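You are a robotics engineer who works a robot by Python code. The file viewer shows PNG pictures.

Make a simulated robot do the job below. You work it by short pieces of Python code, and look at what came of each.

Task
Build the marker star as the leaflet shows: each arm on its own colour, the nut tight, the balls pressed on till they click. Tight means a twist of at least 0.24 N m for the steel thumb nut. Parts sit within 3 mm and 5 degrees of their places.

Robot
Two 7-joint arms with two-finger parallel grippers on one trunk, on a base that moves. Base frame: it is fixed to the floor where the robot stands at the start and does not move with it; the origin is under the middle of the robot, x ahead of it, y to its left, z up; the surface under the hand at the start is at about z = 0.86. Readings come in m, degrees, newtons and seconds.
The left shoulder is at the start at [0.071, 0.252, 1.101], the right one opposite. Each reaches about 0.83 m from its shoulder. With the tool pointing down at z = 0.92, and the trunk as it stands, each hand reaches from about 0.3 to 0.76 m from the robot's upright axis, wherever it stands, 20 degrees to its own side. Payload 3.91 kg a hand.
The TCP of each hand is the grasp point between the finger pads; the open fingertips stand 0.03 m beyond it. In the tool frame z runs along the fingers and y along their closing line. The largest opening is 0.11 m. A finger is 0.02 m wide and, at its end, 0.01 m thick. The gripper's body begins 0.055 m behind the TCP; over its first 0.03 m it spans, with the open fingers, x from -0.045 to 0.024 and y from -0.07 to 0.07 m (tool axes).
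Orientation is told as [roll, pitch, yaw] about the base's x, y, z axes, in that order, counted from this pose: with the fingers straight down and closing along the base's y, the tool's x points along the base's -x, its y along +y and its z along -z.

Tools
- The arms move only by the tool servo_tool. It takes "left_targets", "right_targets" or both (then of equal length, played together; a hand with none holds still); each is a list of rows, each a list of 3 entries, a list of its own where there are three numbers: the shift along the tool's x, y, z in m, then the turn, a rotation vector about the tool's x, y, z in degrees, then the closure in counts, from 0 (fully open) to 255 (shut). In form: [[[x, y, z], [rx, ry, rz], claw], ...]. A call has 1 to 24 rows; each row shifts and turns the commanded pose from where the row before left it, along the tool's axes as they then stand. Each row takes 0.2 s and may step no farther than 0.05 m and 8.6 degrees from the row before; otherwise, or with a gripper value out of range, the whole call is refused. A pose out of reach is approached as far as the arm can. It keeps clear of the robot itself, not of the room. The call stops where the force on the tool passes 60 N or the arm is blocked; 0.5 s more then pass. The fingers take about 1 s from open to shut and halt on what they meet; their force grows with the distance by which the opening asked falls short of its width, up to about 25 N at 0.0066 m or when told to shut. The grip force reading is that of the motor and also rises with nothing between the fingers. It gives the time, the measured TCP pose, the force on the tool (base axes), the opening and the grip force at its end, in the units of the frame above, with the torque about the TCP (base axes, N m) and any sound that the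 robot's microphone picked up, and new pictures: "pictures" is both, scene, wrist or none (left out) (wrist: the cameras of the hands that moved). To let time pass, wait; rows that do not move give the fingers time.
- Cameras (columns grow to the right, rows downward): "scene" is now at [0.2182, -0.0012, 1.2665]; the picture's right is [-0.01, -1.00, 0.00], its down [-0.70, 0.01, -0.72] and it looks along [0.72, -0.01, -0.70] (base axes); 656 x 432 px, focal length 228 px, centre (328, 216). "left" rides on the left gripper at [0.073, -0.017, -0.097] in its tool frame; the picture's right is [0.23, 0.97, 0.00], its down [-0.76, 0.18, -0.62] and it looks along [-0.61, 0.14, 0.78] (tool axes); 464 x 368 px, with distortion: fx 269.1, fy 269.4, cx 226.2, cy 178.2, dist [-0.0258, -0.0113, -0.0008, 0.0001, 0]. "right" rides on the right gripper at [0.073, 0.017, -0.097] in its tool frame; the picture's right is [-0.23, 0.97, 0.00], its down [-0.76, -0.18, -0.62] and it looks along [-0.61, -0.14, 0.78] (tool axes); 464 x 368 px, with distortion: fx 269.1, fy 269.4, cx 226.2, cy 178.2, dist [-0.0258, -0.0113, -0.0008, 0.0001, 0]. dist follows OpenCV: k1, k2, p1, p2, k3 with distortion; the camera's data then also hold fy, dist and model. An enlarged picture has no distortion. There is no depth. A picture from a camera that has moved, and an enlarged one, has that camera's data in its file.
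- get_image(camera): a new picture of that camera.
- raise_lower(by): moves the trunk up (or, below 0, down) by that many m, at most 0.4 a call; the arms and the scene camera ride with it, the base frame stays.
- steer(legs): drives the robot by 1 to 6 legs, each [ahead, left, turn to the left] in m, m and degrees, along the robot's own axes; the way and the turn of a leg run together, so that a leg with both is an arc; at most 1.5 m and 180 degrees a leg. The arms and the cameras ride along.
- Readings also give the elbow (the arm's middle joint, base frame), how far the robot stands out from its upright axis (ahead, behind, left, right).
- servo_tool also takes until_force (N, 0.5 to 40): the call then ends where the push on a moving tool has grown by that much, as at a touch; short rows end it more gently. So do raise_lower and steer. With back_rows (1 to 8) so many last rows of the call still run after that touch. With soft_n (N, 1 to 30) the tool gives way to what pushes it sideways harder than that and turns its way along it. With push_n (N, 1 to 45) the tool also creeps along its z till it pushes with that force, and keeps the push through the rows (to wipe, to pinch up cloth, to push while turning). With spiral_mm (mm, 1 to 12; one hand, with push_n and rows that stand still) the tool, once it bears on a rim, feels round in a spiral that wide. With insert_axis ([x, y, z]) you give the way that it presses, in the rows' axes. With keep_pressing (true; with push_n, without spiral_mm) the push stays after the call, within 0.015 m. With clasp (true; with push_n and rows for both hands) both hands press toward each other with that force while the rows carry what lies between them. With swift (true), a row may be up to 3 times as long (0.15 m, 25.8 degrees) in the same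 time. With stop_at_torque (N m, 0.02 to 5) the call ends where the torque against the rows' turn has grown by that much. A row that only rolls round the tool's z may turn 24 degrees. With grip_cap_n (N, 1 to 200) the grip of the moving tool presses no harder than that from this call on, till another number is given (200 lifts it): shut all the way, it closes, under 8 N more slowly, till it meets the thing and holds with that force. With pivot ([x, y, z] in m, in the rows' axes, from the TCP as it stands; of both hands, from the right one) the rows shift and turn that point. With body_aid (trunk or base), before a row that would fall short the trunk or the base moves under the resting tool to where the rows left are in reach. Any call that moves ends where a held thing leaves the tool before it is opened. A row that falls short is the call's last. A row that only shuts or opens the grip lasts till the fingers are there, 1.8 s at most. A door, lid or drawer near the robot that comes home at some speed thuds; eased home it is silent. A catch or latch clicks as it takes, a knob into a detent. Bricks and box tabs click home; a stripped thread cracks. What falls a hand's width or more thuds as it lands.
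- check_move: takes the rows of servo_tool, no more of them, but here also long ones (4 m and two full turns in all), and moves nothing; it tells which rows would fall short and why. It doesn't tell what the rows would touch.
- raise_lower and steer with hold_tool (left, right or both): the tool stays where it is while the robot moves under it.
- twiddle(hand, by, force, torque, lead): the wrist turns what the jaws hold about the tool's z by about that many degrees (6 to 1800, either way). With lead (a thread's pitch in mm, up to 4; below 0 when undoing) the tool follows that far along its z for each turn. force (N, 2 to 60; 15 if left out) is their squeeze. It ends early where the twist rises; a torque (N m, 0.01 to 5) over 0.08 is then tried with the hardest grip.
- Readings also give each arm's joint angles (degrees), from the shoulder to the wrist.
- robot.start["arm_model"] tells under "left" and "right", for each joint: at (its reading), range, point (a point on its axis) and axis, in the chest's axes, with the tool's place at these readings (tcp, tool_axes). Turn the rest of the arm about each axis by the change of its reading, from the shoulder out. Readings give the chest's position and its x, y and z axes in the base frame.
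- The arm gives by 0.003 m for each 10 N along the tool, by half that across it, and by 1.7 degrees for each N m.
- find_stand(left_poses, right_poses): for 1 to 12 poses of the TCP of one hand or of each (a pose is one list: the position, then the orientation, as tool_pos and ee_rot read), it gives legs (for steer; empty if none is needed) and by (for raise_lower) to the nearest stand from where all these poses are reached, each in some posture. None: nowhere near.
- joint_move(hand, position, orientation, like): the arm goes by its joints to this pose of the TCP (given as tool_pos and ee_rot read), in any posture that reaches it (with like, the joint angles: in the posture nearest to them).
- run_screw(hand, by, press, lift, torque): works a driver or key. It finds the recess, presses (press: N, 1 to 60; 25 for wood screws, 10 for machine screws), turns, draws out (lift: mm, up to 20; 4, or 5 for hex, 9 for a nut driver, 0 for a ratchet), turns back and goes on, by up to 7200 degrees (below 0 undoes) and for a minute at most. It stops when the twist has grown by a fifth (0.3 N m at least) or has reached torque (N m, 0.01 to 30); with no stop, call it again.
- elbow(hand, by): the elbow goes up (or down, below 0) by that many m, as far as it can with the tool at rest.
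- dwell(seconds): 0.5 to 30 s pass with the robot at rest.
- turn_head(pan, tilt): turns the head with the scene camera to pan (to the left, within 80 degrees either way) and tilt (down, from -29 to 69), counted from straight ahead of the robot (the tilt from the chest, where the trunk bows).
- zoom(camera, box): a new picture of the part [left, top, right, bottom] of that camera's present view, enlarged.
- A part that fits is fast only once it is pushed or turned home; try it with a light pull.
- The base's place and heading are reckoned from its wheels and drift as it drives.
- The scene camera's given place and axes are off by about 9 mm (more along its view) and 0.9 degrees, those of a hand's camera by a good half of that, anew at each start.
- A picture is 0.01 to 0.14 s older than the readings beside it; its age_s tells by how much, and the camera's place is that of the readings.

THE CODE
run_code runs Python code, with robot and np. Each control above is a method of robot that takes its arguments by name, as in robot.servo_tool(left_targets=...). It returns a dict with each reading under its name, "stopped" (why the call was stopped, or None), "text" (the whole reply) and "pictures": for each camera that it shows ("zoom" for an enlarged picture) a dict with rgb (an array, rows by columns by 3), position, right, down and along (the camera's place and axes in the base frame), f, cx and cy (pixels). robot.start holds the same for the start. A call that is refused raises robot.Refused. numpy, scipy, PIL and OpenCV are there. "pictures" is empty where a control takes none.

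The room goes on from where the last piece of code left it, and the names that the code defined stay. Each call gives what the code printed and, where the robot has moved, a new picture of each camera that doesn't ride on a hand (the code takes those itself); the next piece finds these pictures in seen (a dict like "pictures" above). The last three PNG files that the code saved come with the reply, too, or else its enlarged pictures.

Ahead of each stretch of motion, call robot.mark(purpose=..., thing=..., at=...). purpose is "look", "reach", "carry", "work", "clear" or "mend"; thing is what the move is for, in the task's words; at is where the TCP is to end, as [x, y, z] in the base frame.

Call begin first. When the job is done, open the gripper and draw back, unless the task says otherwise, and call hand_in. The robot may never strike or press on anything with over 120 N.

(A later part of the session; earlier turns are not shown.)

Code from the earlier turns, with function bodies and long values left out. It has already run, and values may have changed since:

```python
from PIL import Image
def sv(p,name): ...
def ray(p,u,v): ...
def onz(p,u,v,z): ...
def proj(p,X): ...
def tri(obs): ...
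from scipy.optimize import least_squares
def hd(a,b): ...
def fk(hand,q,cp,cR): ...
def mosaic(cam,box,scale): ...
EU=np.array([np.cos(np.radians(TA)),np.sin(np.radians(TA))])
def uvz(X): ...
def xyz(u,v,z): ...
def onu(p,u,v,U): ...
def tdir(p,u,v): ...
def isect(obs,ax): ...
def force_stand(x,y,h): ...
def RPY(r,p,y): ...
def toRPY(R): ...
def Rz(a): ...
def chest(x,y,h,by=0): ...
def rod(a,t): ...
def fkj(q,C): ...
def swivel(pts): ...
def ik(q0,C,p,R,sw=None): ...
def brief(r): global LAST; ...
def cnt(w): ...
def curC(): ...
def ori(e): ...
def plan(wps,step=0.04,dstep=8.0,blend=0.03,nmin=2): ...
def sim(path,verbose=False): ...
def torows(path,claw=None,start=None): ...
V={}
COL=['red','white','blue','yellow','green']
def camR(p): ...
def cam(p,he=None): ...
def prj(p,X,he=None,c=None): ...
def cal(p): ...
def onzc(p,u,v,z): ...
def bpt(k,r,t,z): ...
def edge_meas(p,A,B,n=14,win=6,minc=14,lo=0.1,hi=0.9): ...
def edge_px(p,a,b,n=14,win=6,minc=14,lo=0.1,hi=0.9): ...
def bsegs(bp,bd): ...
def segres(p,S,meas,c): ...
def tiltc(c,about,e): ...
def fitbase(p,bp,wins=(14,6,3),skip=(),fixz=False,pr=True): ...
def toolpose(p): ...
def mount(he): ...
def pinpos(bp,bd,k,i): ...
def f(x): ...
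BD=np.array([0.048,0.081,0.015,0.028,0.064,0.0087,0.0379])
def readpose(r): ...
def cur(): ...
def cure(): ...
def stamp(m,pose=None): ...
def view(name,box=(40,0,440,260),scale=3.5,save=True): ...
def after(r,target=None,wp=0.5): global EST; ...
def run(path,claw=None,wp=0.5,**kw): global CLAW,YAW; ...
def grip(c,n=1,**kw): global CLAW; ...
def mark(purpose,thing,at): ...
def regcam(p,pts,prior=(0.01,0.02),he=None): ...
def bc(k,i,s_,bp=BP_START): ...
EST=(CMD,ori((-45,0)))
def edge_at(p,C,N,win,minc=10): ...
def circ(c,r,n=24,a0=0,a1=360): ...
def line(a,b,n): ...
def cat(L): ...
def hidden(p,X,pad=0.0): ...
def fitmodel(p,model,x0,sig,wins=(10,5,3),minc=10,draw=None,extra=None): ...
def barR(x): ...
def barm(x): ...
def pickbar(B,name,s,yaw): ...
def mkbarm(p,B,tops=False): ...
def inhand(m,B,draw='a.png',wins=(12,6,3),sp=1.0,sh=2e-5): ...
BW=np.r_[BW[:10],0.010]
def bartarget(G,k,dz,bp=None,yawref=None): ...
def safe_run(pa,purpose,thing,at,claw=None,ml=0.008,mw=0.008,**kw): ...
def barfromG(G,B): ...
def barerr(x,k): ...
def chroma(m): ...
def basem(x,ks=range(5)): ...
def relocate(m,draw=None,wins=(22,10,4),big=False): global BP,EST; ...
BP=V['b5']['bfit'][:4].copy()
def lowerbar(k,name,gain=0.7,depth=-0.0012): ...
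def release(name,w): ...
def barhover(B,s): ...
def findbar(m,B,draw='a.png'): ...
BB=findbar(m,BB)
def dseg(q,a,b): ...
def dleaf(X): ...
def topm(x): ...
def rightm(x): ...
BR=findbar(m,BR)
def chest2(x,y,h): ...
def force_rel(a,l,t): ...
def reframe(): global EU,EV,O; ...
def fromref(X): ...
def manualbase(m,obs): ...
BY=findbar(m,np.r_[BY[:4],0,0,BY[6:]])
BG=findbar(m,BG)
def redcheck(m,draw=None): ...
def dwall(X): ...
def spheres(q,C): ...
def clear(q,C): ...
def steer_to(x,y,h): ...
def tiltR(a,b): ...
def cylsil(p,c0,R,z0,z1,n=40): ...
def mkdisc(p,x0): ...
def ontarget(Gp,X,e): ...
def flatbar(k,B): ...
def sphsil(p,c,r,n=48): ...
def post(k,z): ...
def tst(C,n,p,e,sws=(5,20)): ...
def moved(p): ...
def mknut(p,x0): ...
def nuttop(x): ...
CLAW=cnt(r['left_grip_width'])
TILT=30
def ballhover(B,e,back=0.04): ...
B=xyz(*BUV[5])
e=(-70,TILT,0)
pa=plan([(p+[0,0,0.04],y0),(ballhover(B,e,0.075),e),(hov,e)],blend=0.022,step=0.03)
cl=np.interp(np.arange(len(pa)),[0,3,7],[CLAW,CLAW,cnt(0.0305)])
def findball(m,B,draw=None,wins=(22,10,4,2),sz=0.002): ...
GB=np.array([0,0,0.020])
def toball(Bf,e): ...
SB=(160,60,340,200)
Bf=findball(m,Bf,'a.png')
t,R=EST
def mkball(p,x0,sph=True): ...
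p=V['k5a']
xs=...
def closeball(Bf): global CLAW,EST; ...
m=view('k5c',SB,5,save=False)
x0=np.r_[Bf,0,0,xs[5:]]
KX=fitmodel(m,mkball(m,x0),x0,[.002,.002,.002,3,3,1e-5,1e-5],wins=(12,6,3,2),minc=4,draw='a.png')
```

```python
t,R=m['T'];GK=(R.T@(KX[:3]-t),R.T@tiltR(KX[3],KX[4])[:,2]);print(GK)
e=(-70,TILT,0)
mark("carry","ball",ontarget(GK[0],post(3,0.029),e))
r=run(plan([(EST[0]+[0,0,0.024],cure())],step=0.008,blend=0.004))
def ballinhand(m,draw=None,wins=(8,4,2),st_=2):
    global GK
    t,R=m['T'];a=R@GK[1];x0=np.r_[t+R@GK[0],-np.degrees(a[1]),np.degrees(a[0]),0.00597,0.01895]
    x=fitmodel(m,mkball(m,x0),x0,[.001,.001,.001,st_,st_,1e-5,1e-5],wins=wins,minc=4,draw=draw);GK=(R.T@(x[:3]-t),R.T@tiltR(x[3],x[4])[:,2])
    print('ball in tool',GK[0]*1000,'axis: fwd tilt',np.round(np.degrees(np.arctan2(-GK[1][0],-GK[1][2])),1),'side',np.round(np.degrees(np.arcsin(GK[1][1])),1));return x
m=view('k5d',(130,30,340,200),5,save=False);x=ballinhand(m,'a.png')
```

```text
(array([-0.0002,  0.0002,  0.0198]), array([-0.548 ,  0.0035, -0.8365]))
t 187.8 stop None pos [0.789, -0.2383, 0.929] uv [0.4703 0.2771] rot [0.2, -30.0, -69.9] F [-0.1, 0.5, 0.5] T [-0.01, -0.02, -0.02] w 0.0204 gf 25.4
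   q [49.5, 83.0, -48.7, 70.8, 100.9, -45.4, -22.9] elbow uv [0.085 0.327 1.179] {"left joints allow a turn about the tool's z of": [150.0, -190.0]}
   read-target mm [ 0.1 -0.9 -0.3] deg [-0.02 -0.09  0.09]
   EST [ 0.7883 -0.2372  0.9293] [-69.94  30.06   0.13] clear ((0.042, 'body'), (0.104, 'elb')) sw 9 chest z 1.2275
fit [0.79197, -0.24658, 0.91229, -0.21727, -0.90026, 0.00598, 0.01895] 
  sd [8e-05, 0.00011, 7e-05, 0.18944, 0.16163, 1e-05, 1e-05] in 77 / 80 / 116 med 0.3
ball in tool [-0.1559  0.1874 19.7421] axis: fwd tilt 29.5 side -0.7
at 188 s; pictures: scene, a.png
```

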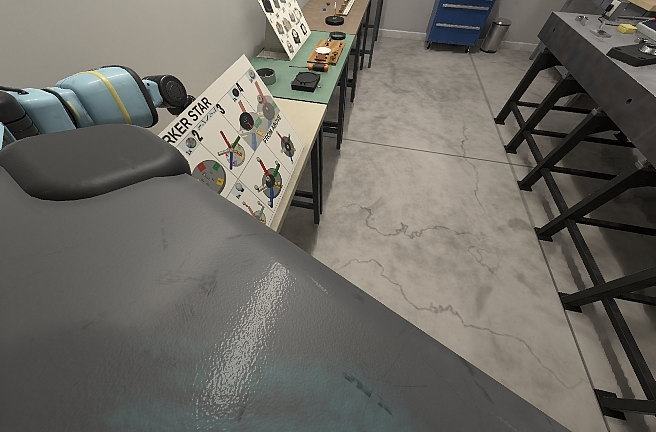

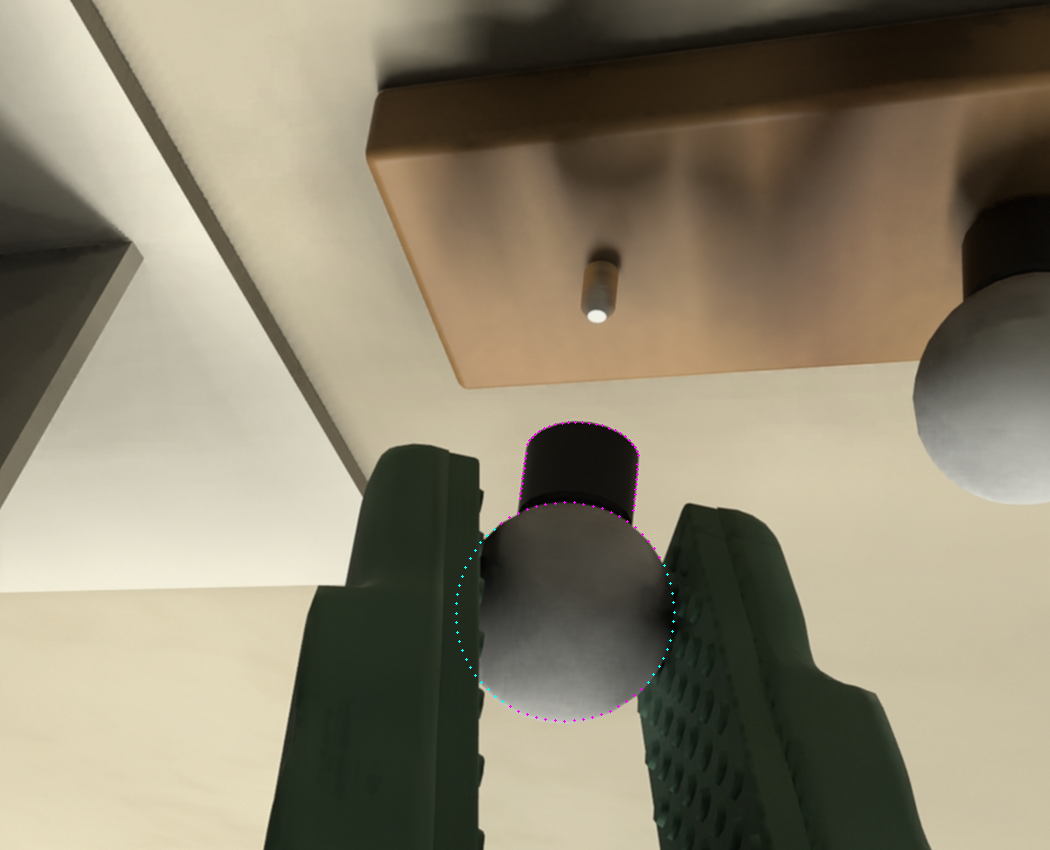

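```python
BARS={0:BR,1:BW,2:BB,3:BY,4:BG};BB[8]=0.114
def fitarm(p,k,draw=None,wins=(10,5,2)):
    bp=p['BP'];B=BARS[k];x0=np.r_[bp[:3]+Rz(bp[3]+72*k)@[0.028,0,0.0098],bp[3]+72*k,0,0,B[6:]]
    import io,contextlib
    with contextlib.redirect_stdout(io.StringIO()) as f:
        x=fitmodel(p,mkbarm(p,x0),x0,[.0005,.0005,1e-5,1,1e-3,1e-3,1e-6,1e-6,1e-6,1e-4,1e-6],wins=wins,minc=6,draw=draw)
    o=Rz(bp[3]+72*k).T@(x[:3]+Rz(x[3])@[B[8]-0.008,0,0]-bp[:3]);return o,x[3]-x0[3],f.getvalue().split(' in ')[-1].strip()
for k,ns in {3:('d5','n5','d4'),2:('n3','n4','n6'),1:('s3','n5','d5'),4:('n3','n4','n6'),0:('s3','n3','n4','n5','n6')}.items():
    for n in ns:
        o,dy,s_=fitarm(V[n],k);print(COL[k],n,np.round(o*1000,2),round(dy,2),s_)
def postpx(n,k,uv,h):
    p=V[n];bp=p['BP'];return np.round(Rz(bp[3]+72*k).T@(onzc(p,*uv,bp[2]+h)-bp[:3])*1000,2)
for h in (0.018,0.019,0.020): print(h,postpx('d5',3,(251,664),h),postpx('n5',3,(1418,417),h),postpx('n3',0,(349,761),h))
```

```text
yellow d5 [93.75 -0.33  9.8 ] 0.03 14 / 21 / 132 med 0.39
yellow n5 [94.26  0.26  9.8 ] -0.21 52 / 65 / 132 med 0.4
yellow d4 [93.64  0.08  9.8 ] 0.24 35 / 59 / 132 med 0.57
blue n3 [134.11  -0.27   9.8 ] 0.16 41 / 52 / 132 med 0.19
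blue n4 [134.05  -0.28   9.8 ] 0.17 41 / 50 / 132 med 0.22
blue n6 [133.8   -0.36   9.8 ] -0.07 42 / 58 / 132 med 0.48
white s3 [108.36  -0.21   9.8 ] 0.18 85 / 86 / 132 med 0.23
white n5 [108.02  -0.42   9.8 ] -0.13 33 / 36 / 132 med 0.11
white d5 [107.85  -0.39   9.8 ] 0.07 35 / 42 / 132 med 0.38
green n3 [120.63   0.6    9.8 ] 0.14 51 / 55 / 132 med 0.12
green n4 [120.65   0.59   9.8 ] 0.12 53 / 57 / 132 med 0.12
green n6 [120.97   0.71   9.8 ] 0.3 37 / 59 / 132 med 0.29
red s3 [145.74   1.07   9.8 ] 0.54 51 / 69 / 132 med 0.23
red n3 [146.98   0.96   9.8 ] 0.37 45 / 46 / 132 med 0.14
red n4 [145.47   0.99   9.8 ] 0.4 38 / 38 / 132 med 0.17
red n5 [147.15   0.99   9.8 ] 0.41 46 / 51 / 132 med 0.19
red n6 [145.75   0.91   9.8 ] 0.43 44 / 64 / 132 med 0.44
0.018 [94.4   0.18 18.  ] [94.42  0.95 18.  ] [145.     0.39  18.  ]
0.019 [93.48 -0.43 19.  ] [93.72  1.46 19.  ] [143.79  -0.03  19.  ]
0.02 [92.57 -1.05 20.  ] [93.01  1.98 20.  ] [142.58  -0.45  20.  ]
at 188 s; pictures: none, as the robot has not moved
```

```python
PO={3:(0.0948,0.0005),2:(0.134,-0.0003),1:(0.108,-0.00035),4:(0.1207,0.0006),0:(0.1465,0.001)};HP=0.0177
def post(k,z): return BP[:3]+Rz(BP[3]+72*k)@[*PO[k],z]
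def mouth(): return GK[0]-0.019*GK[1]
t=ontarget(mouth(),post(3,HP+0.006),e);p=EST[0]
pa=plan([(p+[0,0,0.03]+np.r_[-0.03*EU,0],e),(t+[0,0,0.024],e),(t,e)],blend=0.018,step=0.03)
r=safe_run(pa,"carry","ball",t-[0,0,0.014])
m=view('k5e',(100,0,464,260),4)
```

```text
sim rows 9 leaf (0.031, 'body') wall (0.07, 'elb') err 0.0 q [ 42. 115. -73. 113. 108. -12. -13.] sw 47
t 190.0 stop None pos [0.6487, -0.1168, 0.9375] uv [0.2854 0.2621] rot [-0.3, -29.8, -69.7] F [-0.4, -0.5, -1.0] T [-0.01, -0.04, 0.0] w 0.0204 gf 24.9
   q [40.6, 115.3, -72.0, 113.2, 109.3, -11.4, -13.6] elbow uv [-0.002  0.345  1.332] {"left joints allow a turn about the tool's z of": [160.0, -230.0]}
   read-target mm [-0.8  0.2  0.9] deg [0.12 0.28 0.17]
   EST [ 0.6489 -0.1154  0.937 ] [-69.85  29.89  -0.13] clear ((0.031, 'body'), (0.076, 'elb')) sw 47 chest z 1.2274
at 190 s; pictures: scene, v_k5e.png
```

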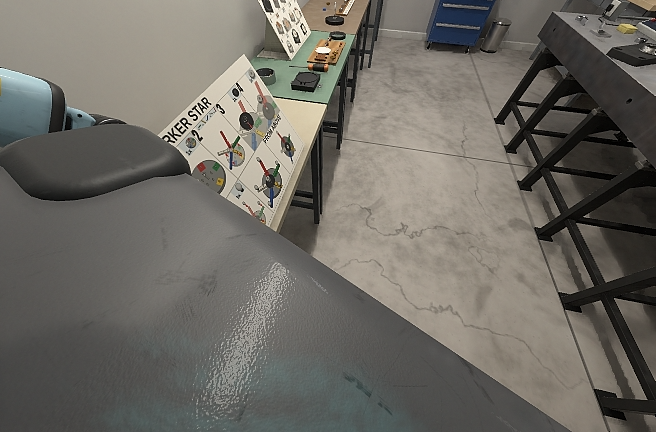

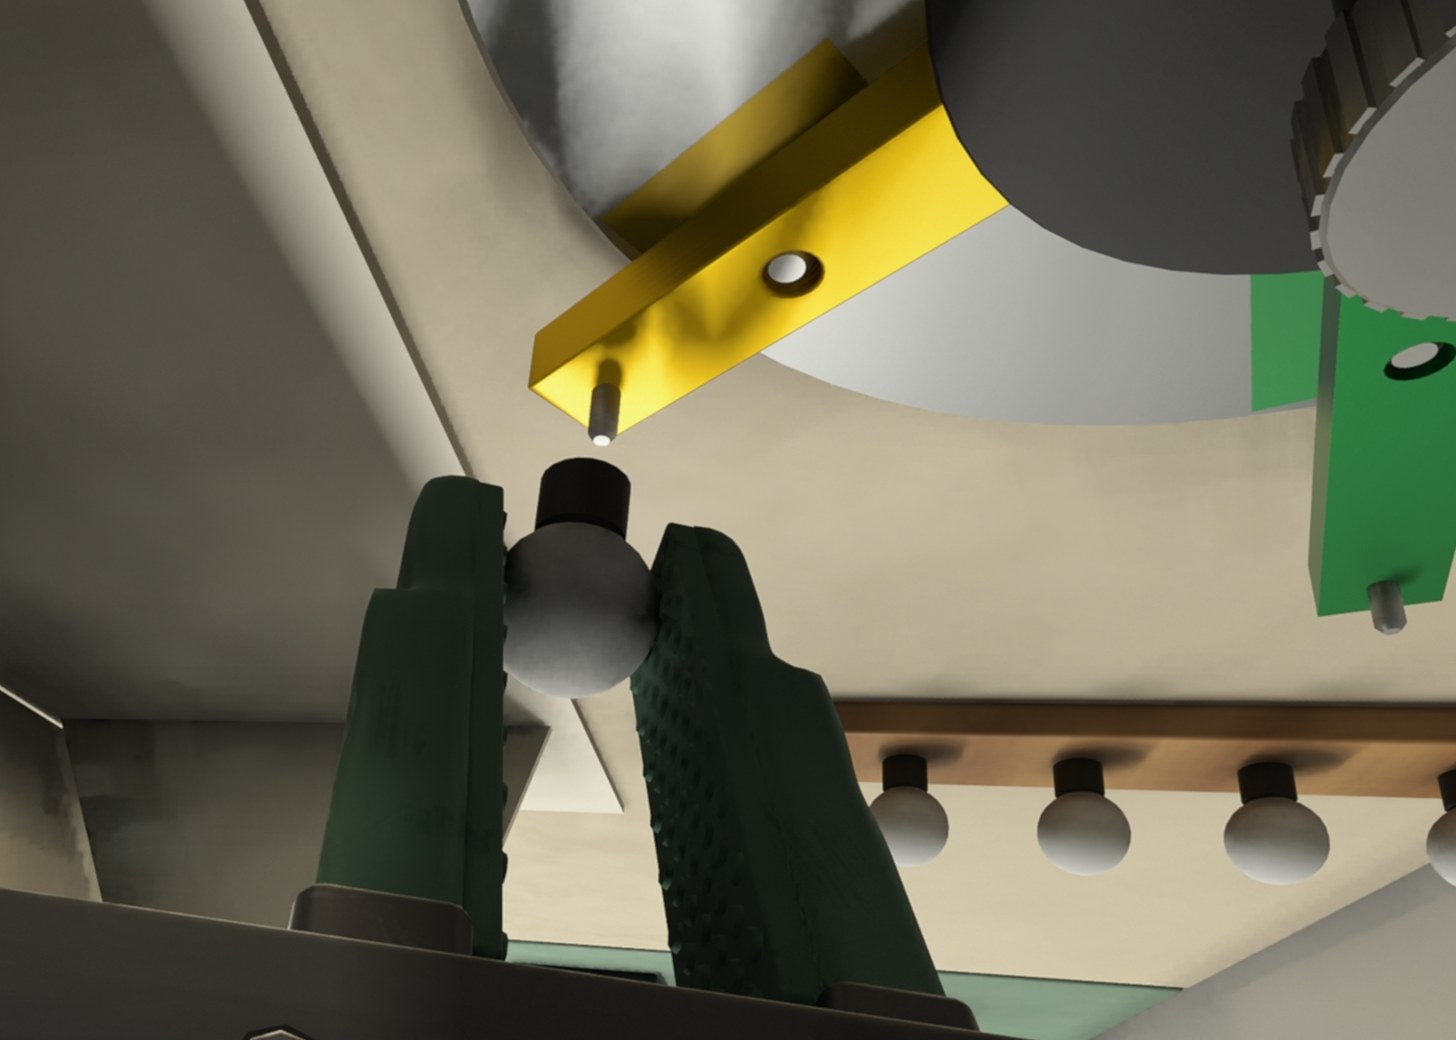

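```python
AY={3:0.3,2:0.15,1:0.1,4:0.15,0:0.4};DONE=[]
def armframe(k): R=Rz(72*k+AY[k]);return Rz(72*k)@[*PO[k],0.0098]-R@[BARS[k][8]-0.008,0,0],R
def occl(X,c,m):
    S=X[:,None,:]+(c-X)[:,None,:]/np.linalg.norm(c-X,axis=1)[:,None,None]*np.arange(0.0012,0.14,0.0006)[None,:,None];r_=np.hypot(S[...,0],S[...,1]);z=S[...,2]
    o=((r_<0.0408)&(z>0.0095)&(z<0.0148))|((r_<0.017)&(z>0.01)&(z<0.043))|((r_<0.084)&(z<-0.0003))
    for k in range(5):
        a,R=armframe(k);L=(S-a)@R;e1=BARS[k][8]
        o|=(L[...,0]>-0.0098)&(L[...,0]<e1-0.0002)&(np.abs(L[...,1])<0.0078)&(L[...,2]<-0.0002)&(L[...,2]>-0.0098)
        rr=np.hypot(L[...,0]-e1+0.008,L[...,1]);o|=(rr<0.0019)&(L[...,2]>0)&(L[...,2]<0.0072)
        if k in DONE: o|=((rr<0.0065)&(L[...,2]>0)&(L[...,2]<0.012))|(np.hypot(rr,L[...,2]-0.019)<0.0116)
    return o.any(1)
def mkstar(m,bp,held=None):
    c=Rz(bp[3]).T@(cam(m)[0]-bp[:3]);L=[line(a,b,14) for a,b in bsegs([0,0,0,0],BD)]
    for k in range(5):
        a,R=armframe(k);cl=R.T@(c-a);w=0.008;e1=BARS[k][8];A=[circ([0.036,0,0],0.0034,20)]
        for p_,q_,n,vis in [([0.012,w],[e1,w],24,cl[1]>w),([0.012,-w],[e1,-w],24,cl[1]<-w),([e1,-w],[e1,w],12,cl[0]>e1)]:
            z=-0.01 if vis else 0;A.append(line(p_+[z],q_+[z],n))
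        if k not in DONE:
            d=cl-[e1-0.008,0,0];n_=np.array([-d[1],d[0],0])/np.hypot(d[0],d[1])
            for s_ in(-1,1): q_=np.array([e1-0.008,0,0])+s_*0.002*n_;A.append(line(q_,q_+[0,0,0.006],8))
        X,T=cat(A);L.append((a+X@R.T,T@R.T));L.append(circ(bpt(k,0.064,0,0.0087),0.00215,14))
    X,T=cat(L);ok=~occl(X,c,m)
    Xw=bp[:3]+X@Rz(bp[3]).T;t,R=m['T'];cw=cam(m)[0];ok&=((Xw-cw)@cam(m)[1][:,2]>0.02)
    if held is not None:
        D=(Xw-cw)/np.linalg.norm(Xw-cw,axis=1)[:,None]
        for h,rr in [(0,0.012),(0.012,0.0075),(0.017,0.0072)]: ok&=np.linalg.norm(np.cross(D,held-[0,0,h]-cw),axis=1)>rr
    uv=prj(m,Xw);ok&=((uv[:,1]-m['cy'])/m['f']<0.125+0.134*((uv[:,0]-m['cx'])/m['f']+0.69))
    X,T=X[ok],T[ok]
    def mod(x): R=tiltR(x[4],x[5])@Rz(x[3]);return x[:3]+X@R.T,T@R.T
    return mod
def relocate2(m,draw=None,wins=(20,12,7),held=True):
    global BP,EST
    EST=m['T0'];stamp(m);BP=m.setdefault('BP0',BP.copy()).copy();t,R=EST;h=t+R@GK[0] if held else None
    x=fitmodel(m,mkstar(m,BP,h),np.r_[BP,0,0],[.003,.003,.002,.1,.03,.03],wins=wins,minc=10)
    x=fitmodel(m,mkstar(m,x[:4],h),np.r_[x[:4],0,0],[.003,.003,.003,.3,.2,.2],wins=(5,3,2),minc=6,draw=draw)
    Q=tiltR(x[4],x[5]).T;EST=(t,Q@R);stamp(m);n=np.r_[t+Q@(x[:3]-t),x[3]];print('base change',np.round((n-BP)*[1e3,1e3,1e3,1],2));BP=n;m['BP']=BP.copy()
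def ballerr(k):
    t,R=EST;d=Rz(cure()[0]).T@(t+R@mouth()-post(k,0.0098));a=Rz(cure()[0]).T@R@GK[1];print('mouth - seat mm (fwd,left,up)',np.round(d*1000,2),'axis lean',np.round(np.degrees(a[:2]),1));return d
relocate2(m,'a.png');x=ballinhand(m,wins=(4,2),st_=1);ballerr(3)
print(prj(m,post(3,HP))-(601.5,440.5),prj(m,post(4,HP))-(1391,628))
```

```text
fit [0.6671, -0.03011, 0.87573, 45.80051, 0.08063, -0.26381] 
  sd [3e-05, 3e-05, 4e-05, 0.01738, 0.02695, 0.02064] in 94 / 180 / 517 med 0.85
fit [0.66722, -0.03028, 0.87567, 45.87085, 0.34475, -0.48166] 
  sd [3e-05, 4e-05, 6e-05, 0.02451, 0.05093, 0.0253] in 133 / 151 / 523 med 0.32
base change [ 0.69  0.31 -1.83 -0.05]
fit [0.65194, -0.12437, 0.9204, -0.69852, -0.66129, 0.00597, 0.01895] 
  sd [0.0001, 0.00014, 0.0001, 0.20366, 0.1856, 1e-05, 1e-05] in 78 / 83 / 116 med 0.21
ball in tool [ 0.1476 -0.0367 19.1324] axis: fwd tilt 29.2 side -1.1
mouth - seat mm (fwd,left,up) [-0.54 -1.54 16.59] axis lean [-0.9 -0.4]
[[-0.1272 -4.6158]] [[-0.6429  2.2039]]
at 190 s; pictures: a.png
```

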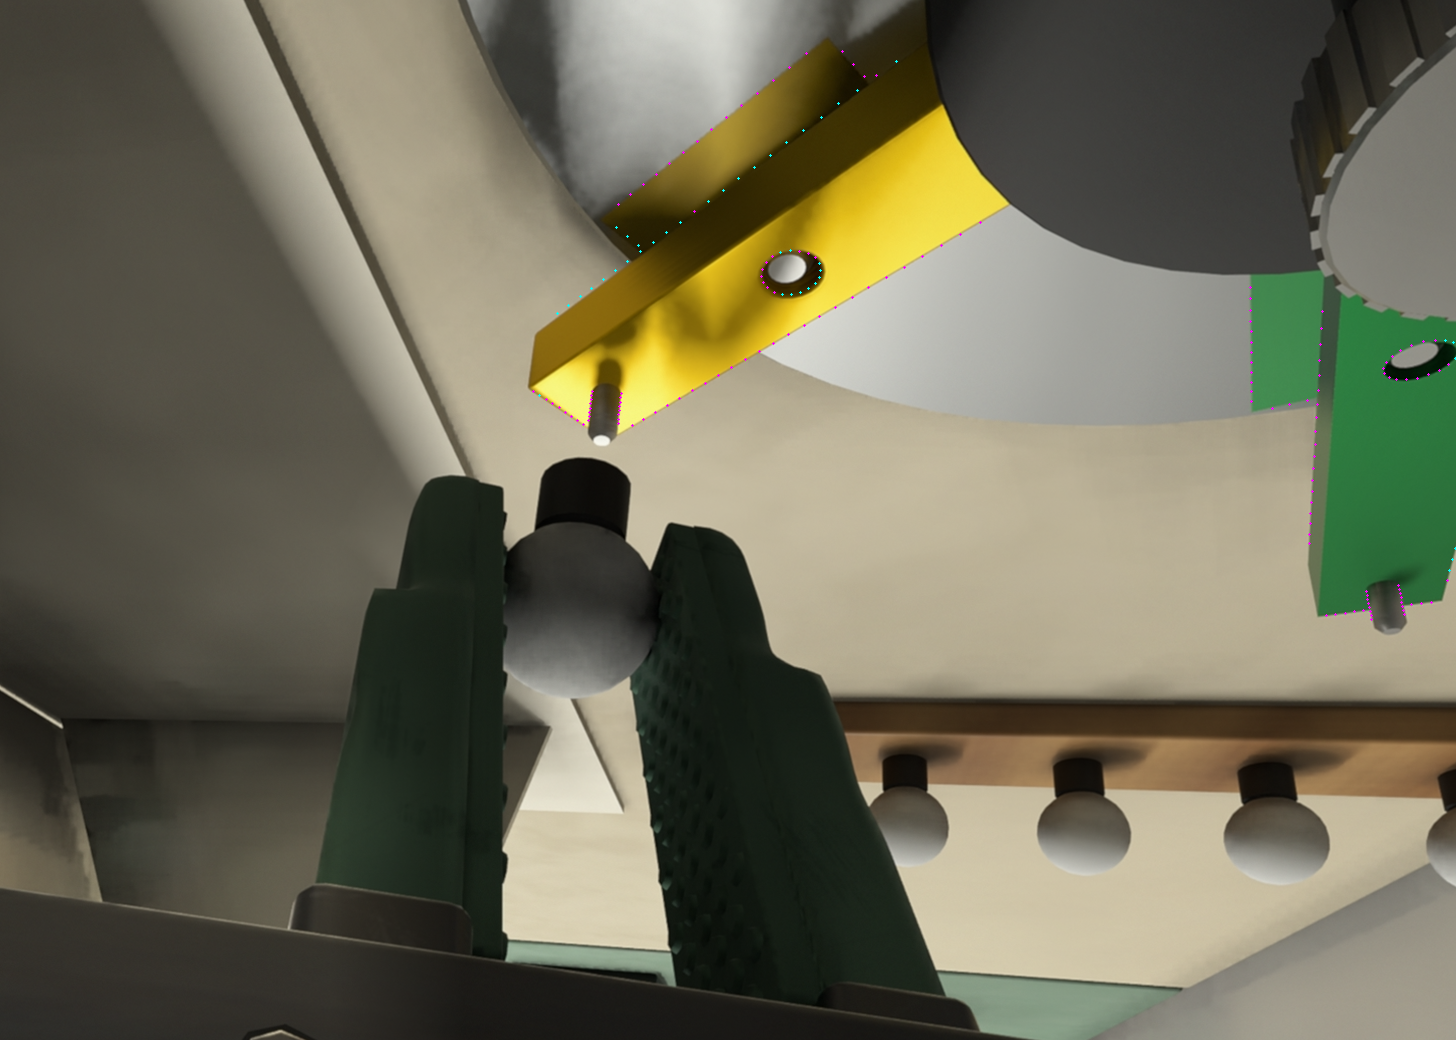

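```python
def ap(k,x,y,z): a,R=armframe(k);return a+R@[x,y,z]
pts=[(ap(3,0.036,0,0),(793.5,274)),(bpt(3,0.064,0,0.0087),(787,268)),(bpt(4,0.064,0,0.0087),(1414.5,355)),(bpt(3,0.048,-0.015,0),(829,39)),(bpt(3,0.081,-0.015,0),(597,219)),(bpt(4,0.081,-0.015,0),(1252,411)),(ap(3,0.075,-0.008,0),(528,387)),(ap(3,0.075,-0.008,-0.01),(536,334)),(ap(4,0.101,-0.008,0),(1318,616)),(ap(4,0.101,0.008,0),(1443,601)),(ap(4,0.101,-0.008,-0.01),(1308.5,565))]
stamp(m,m['T0'])
def f(x):
    R=tiltR(x[4],x[5])@Rz(x[3]);P=pts+[(ap(3,0.067,0,x[6]),(601.5,440.5)),(ap(4,0.093,0,x[6]),(1391,630))]
    return np.r_[np.concatenate([prj(m,x[:3]+R@X)[0]-uv for X,uv in P]),x[4]/0.15,x[5]/0.15]
s=least_squares(f,np.r_[BP,0,0,0.008],x_scale=[1e-3]*3+[1]*3+[1e-3]);print(s.x,np.round(s.fun,1))
t,R=m['T0'];Rb=tiltR(s.x[4],s.x[5])@Rz(s.x[3]);print(Rz(-70).T@(t+R@mouth()-s.x[:3]-Rb@ap(3,0.067,0,0))*1000)
stamp(m)
im=Image.fromarray(m['rgb']);Image.fromarray(np.hstack([np.array(im.crop((510,320,690,500)).resize((720,720),Image.BICUBIC)),np.array(im.crop((1276,500,1456,680)).resize((720,720),Image.BICUBIC))])).save('a.png')
```

```text
[ 0.6672 -0.0302  0.8759 45.8941  0.1385 -0.2742  0.008 ] [-2.5  1.1  1.  -0.8 -0.1  0.  -0.6 -1.1  5.4  0.1  0.4  1.1 -1.8  2.7
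 -2.  -0.5 -0.3 -0.3 -0.7 -1.1 -0.3 -1.1  0.3 -0.7  1.   0.5  0.9 -1.8]
[-0.3928 -1.7635 16.0004]
at 190 s; pictures: a.png
```

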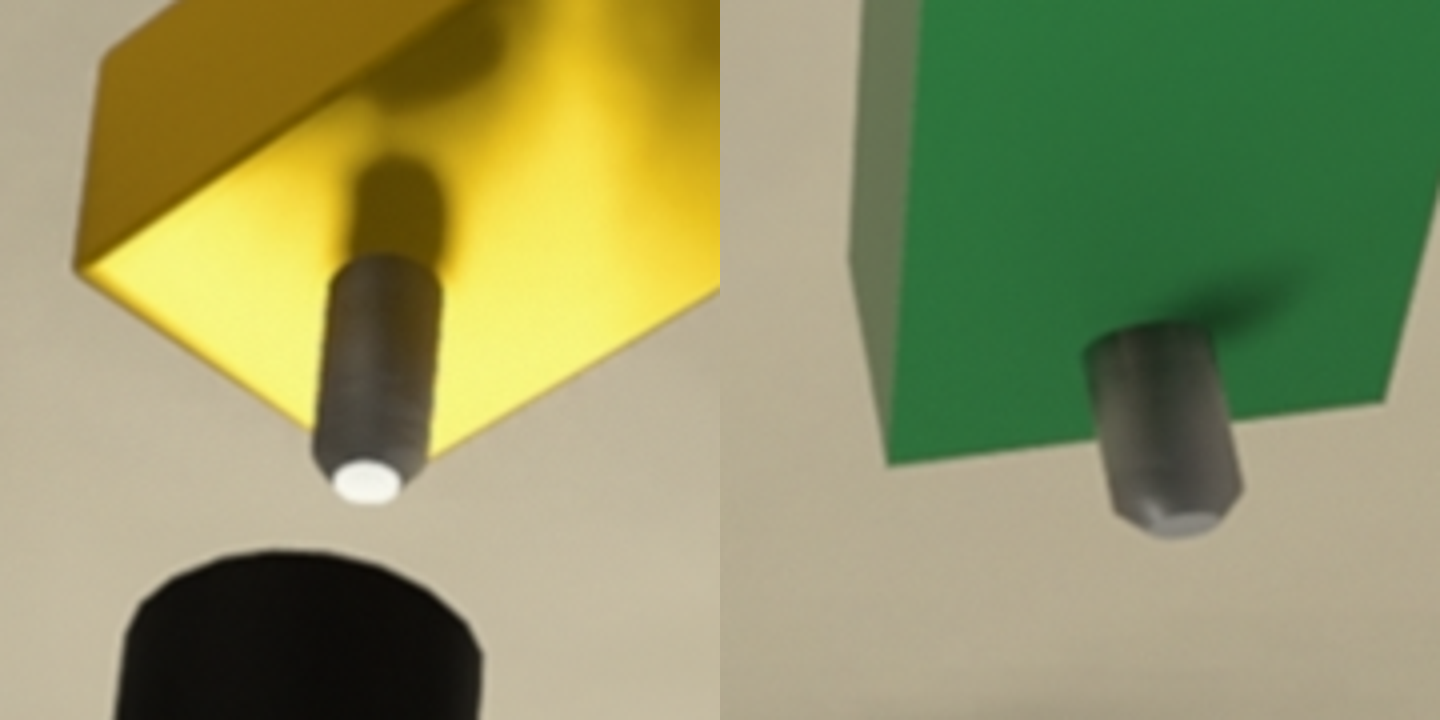

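```python
def overpost(k,h,gain=0.85):
    e=cure();p=EST[0];t=ontarget(mouth(),post(k,0.0098+h),e);t[:2]=p[:2]+gain*(t[:2]-p[:2]);return t,e
GK=(GK[0]+np.array([-0.00012,0.0001,0.00025]),GK[1])
t,e1=overpost(3,0.0105)
r=run(plan([(t,e1)],step=0.003,blend=0.0005),wp=0.8)
m=view('k5f',(100,0,464,260),4,save=False);relocate2(m,'a.png',wins=(12,7));ballerr(3)
```

```text
t 190.8 stop None pos [0.6507, -0.1155, 0.9324] uv [0.2858 0.2644] rot [-0.2, -29.8, -69.7] F [0.3, 0.1, 0.3] T [0.02, 0.02, 0.0] w 0.0204 gf 25.4
   q [40.4, 114.4, -72.2, 112.4, 109.0, -11.1, -13.6] elbow uv [-0.001  0.346  1.328] {"left joints allow a turn about the tool's z of": [160.0, -230.0]}
   read-target mm [ 0.1 -0.4  0.3] deg [ 0.43 -0.36  0.08]
   EST [ 0.6502 -0.1153  0.9312] [-69.56  30.    -0.68] clear ((0.03, 'body'), (0.076, 'elb')) sw 47 chest z 1.2275
fit [0.66616, -0.0305, 0.87492, 45.9527, 0.00244, -0.02836] 
  sd [2e-05, 3e-05, 4e-05, 0.01552, 0.02453, 0.0172] in 114 / 169 / 486 med 0.48
fit [0.66618, -0.03043, 0.87475, 45.89738, -0.18493, -0.03042] 
  sd [3e-05, 4e-05, 7e-05, 0.02311, 0.05788, 0.02282] in 120 / 133 / 483 med 0.24
base change [-0.55  0.4  -0.    0.03]
mouth - seat mm (fwd,left,up) [ 0.44  0.2  10.51] axis lean [-0.6 -0.5]
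at 191 s; pictures: scene, a.png
```

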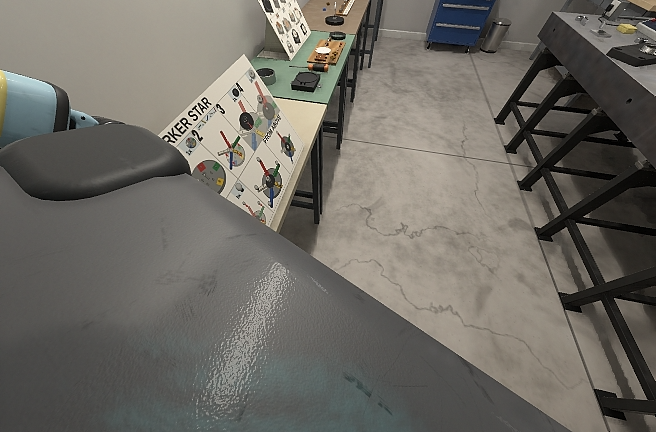

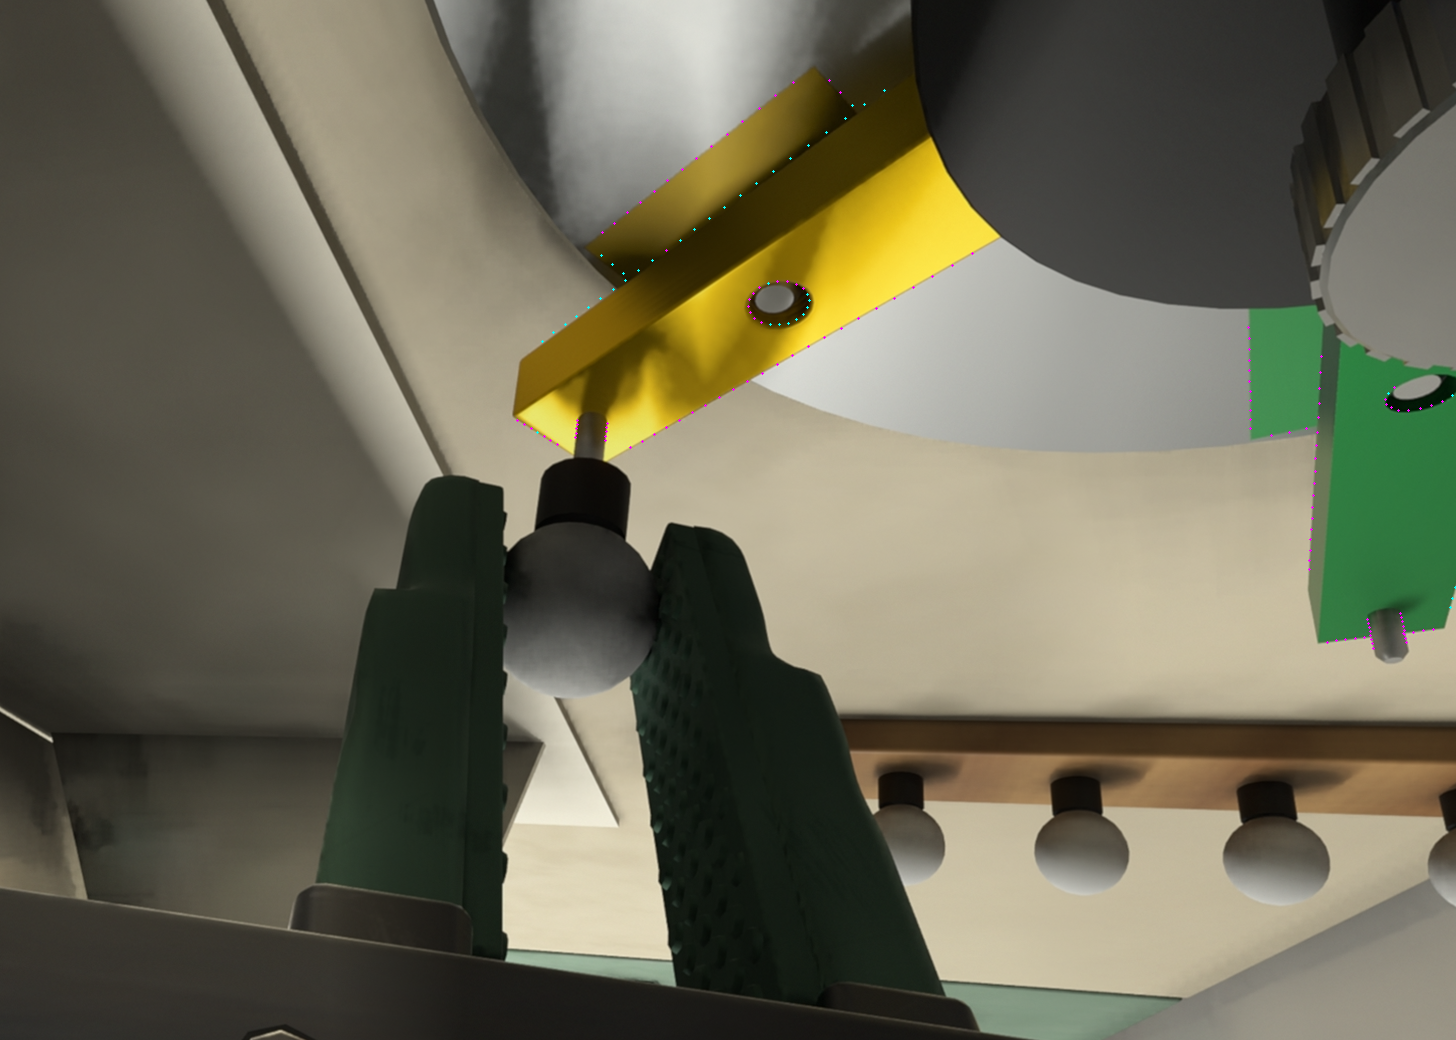

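```python
def down(t,e,d,step=0.0015):
    n=int(np.ceil(abs(d)/step));return np.array([np.r_[t+[0,0,-d*k],e] for k in np.linspace(0,1,n+1)[1:]])
t,e1=overpost(3,0.009,0.6)
mark("work","ball",t-[0,0,0.009])
r=run(np.vstack([np.r_[t,e1],down(t,e1,0.0105)]),until_force=4)
m=view('k5g',(100,0,464,260),4);relocate2(m,wins=(12,7));x=ballinhand(m,wins=(6,3,2),st_=2);ballerr(3)
```

```text
t 193.1 stop stopped in row 8 (left hand): the force on the tool changed by as much as was asked; the commanded pose now lies on the row's line, as far along as the tool got pos [0.6513, -0.1172, 0.9214] uv [0.2875 0.2636] rot [-0.3, -29.8, -69.7] F [0.1, -0.5, -0.3] T [-0.05, 0.04, 0.04] w 0.0204 gf 25.1
   q [39.4, 113.2, -72.5, 111.6, 108.1, -10.0, -13.1] elbow uv [0.004 0.35  1.32 ] {"left joints allow a turn about the tool's z of": [160.0, -230.0], 'heard': 'snap', 'stopped in row 8 (left hand)': "the force on the tool changed by as much as was asked; the commanded pose now lies on the row's line, as far along as the tool got"}
   read-target mm [ 0.2 -1.4  2.9] deg [ 0.12 -0.25  0.01]
   EST [ 0.6502 -0.1165  0.9221] [-69.73  29.79  -0.32] clear ((0.028, 'body'), (0.078, 'elb')) sw 48 chest z 1.2274
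fit [0.66639, -0.03128, 0.87608, 45.89168, 0.01569, -0.16987] 
  sd [3e-05, 3e-05, 5e-05, 0.01708, 0.02583, 0.02197] in 89 / 143 / 440 med 0.48
fit [0.66647, -0.03136, 0.87588, 45.91128, -0.04192, -0.33788] 
  sd [4e-05, 4e-05, 7e-05, 0.02209, 0.05324, 0.02437] in 103 / 103 / 433 med 0.16
base change [ 0.04 -1.08  0.84  0.01]
fit [0.6534, -0.12566, 0.90516, -0.18004, -0.3348, 0.00597, 0.01895] 
  sd [0.00012, 0.00015, 0.00012, 0.20777, 0.19262, 1e-05, 1e-05] in 74 / 81 / 116 med 0.16
ball in tool [-0.0323  0.0714 19.4885] axis: fwd tilt 29.3 side -0.8
mouth - seat mm (fwd,left,up) [ 0.49 -0.01  0.52] axis lean [-0.3 -0.3]
at 193 s; pictures: scene, v_k5g.png
```

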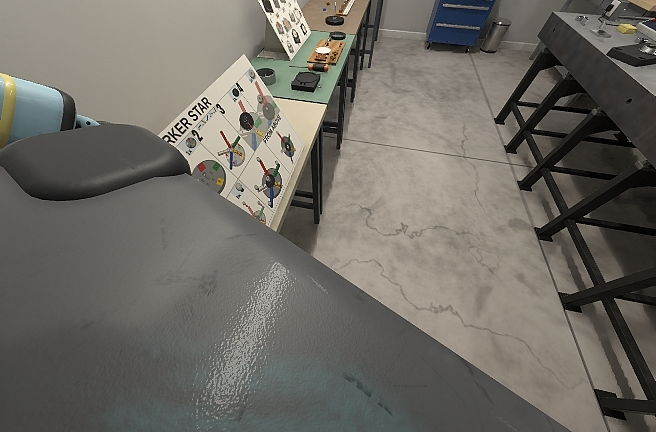

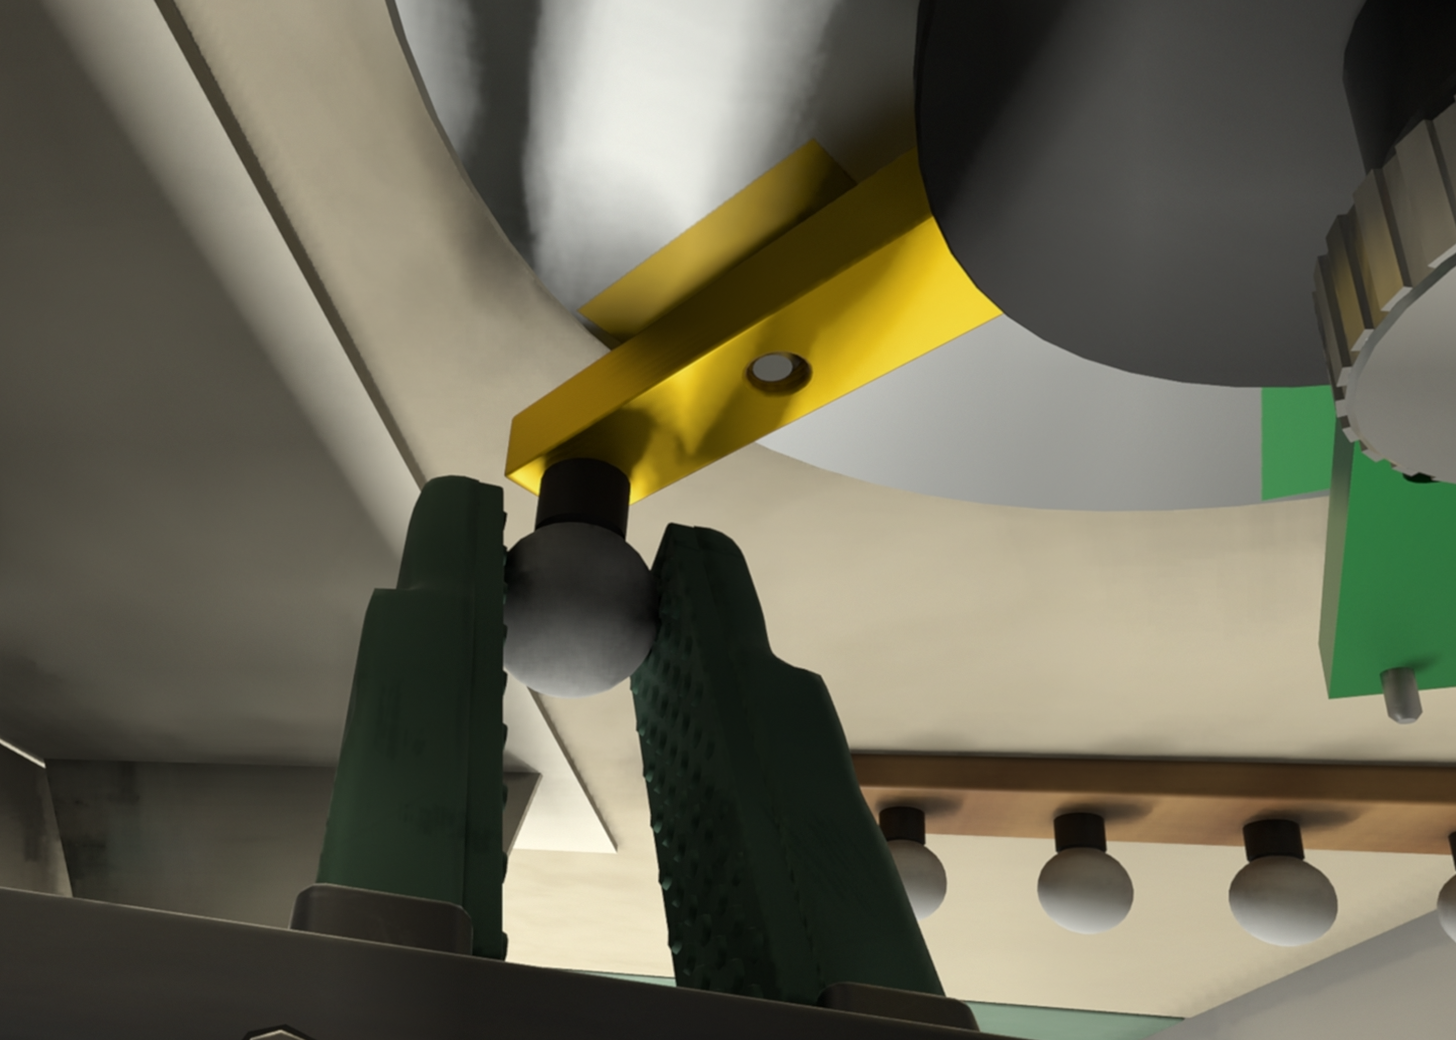

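```python
def pull(d=0.0012):
    global EST
    t,R=EST;v=R.T@np.array([0,0,d/2]);rows=[[[float(a) for a in v],[0,0,0],255]]*2+[[[0,0,0],[0,0,0],255]]*3
    mark("work","ball",t+[0,0,d]);r=robot.servo_tool(left_targets=rows);brief(r);after(r,np.r_[t+[0,0,d],cure()],0.7);return r
r=pull()
m=view('k5h',(100,0,464,260),4);relocate2(m,wins=(12,7));ballerr(3)
```

```text
t 194.1 stop None pos [0.6515, -0.1171, 0.9216] uv [0.2875 0.2638] rot [-0.5, -29.8, -69.6] F [-0.8, -0.5, -5.5] T [-0.08, 0.11, 0.03] w 0.0204 gf 25.2
   q [40.2, 113.1, -72.9, 111.5, 108.7, -10.3, -13.7] elbow uv [0.    0.35  1.319] {'left_mean force': [-0.45, -1.04, -4.01], 'right_mean force': [0.41, 0.07, -0.09], "left joints allow a turn about the tool's z of": [160.0, -230.0]}
   read-target mm [ 0.2  0.1 -1.1] deg [-0.08 -0.18 -0.  ]
   EST [ 0.6502 -0.1165  0.923 ] [-69.58  29.67  -0.62] clear ((0.028, 'body'), (0.077, 'elb')) sw 48 chest z 1.2274
fit [0.66616, -0.03133, 0.87688, 45.90779, -0.0189, -0.09988] 
  sd [3e-05, 3e-05, 5e-05, 0.0174, 0.02628, 0.01972] in 93 / 137 / 439 med 0.41
fit [0.66626, -0.03133, 0.87666, 45.883, -0.1237, -0.18285] 
  sd [4e-05, 4e-05, 7e-05, 0.02248, 0.0548, 0.02488] in 101 / 101 / 434 med 0.15
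base change [-0.08  0.09  0.94 -0.03]
mouth - seat mm (fwd,left,up) [0.53 0.08 0.43] axis lean [-0.1 -0.2]
at 194 s; pictures: scene, v_k5h.png
```

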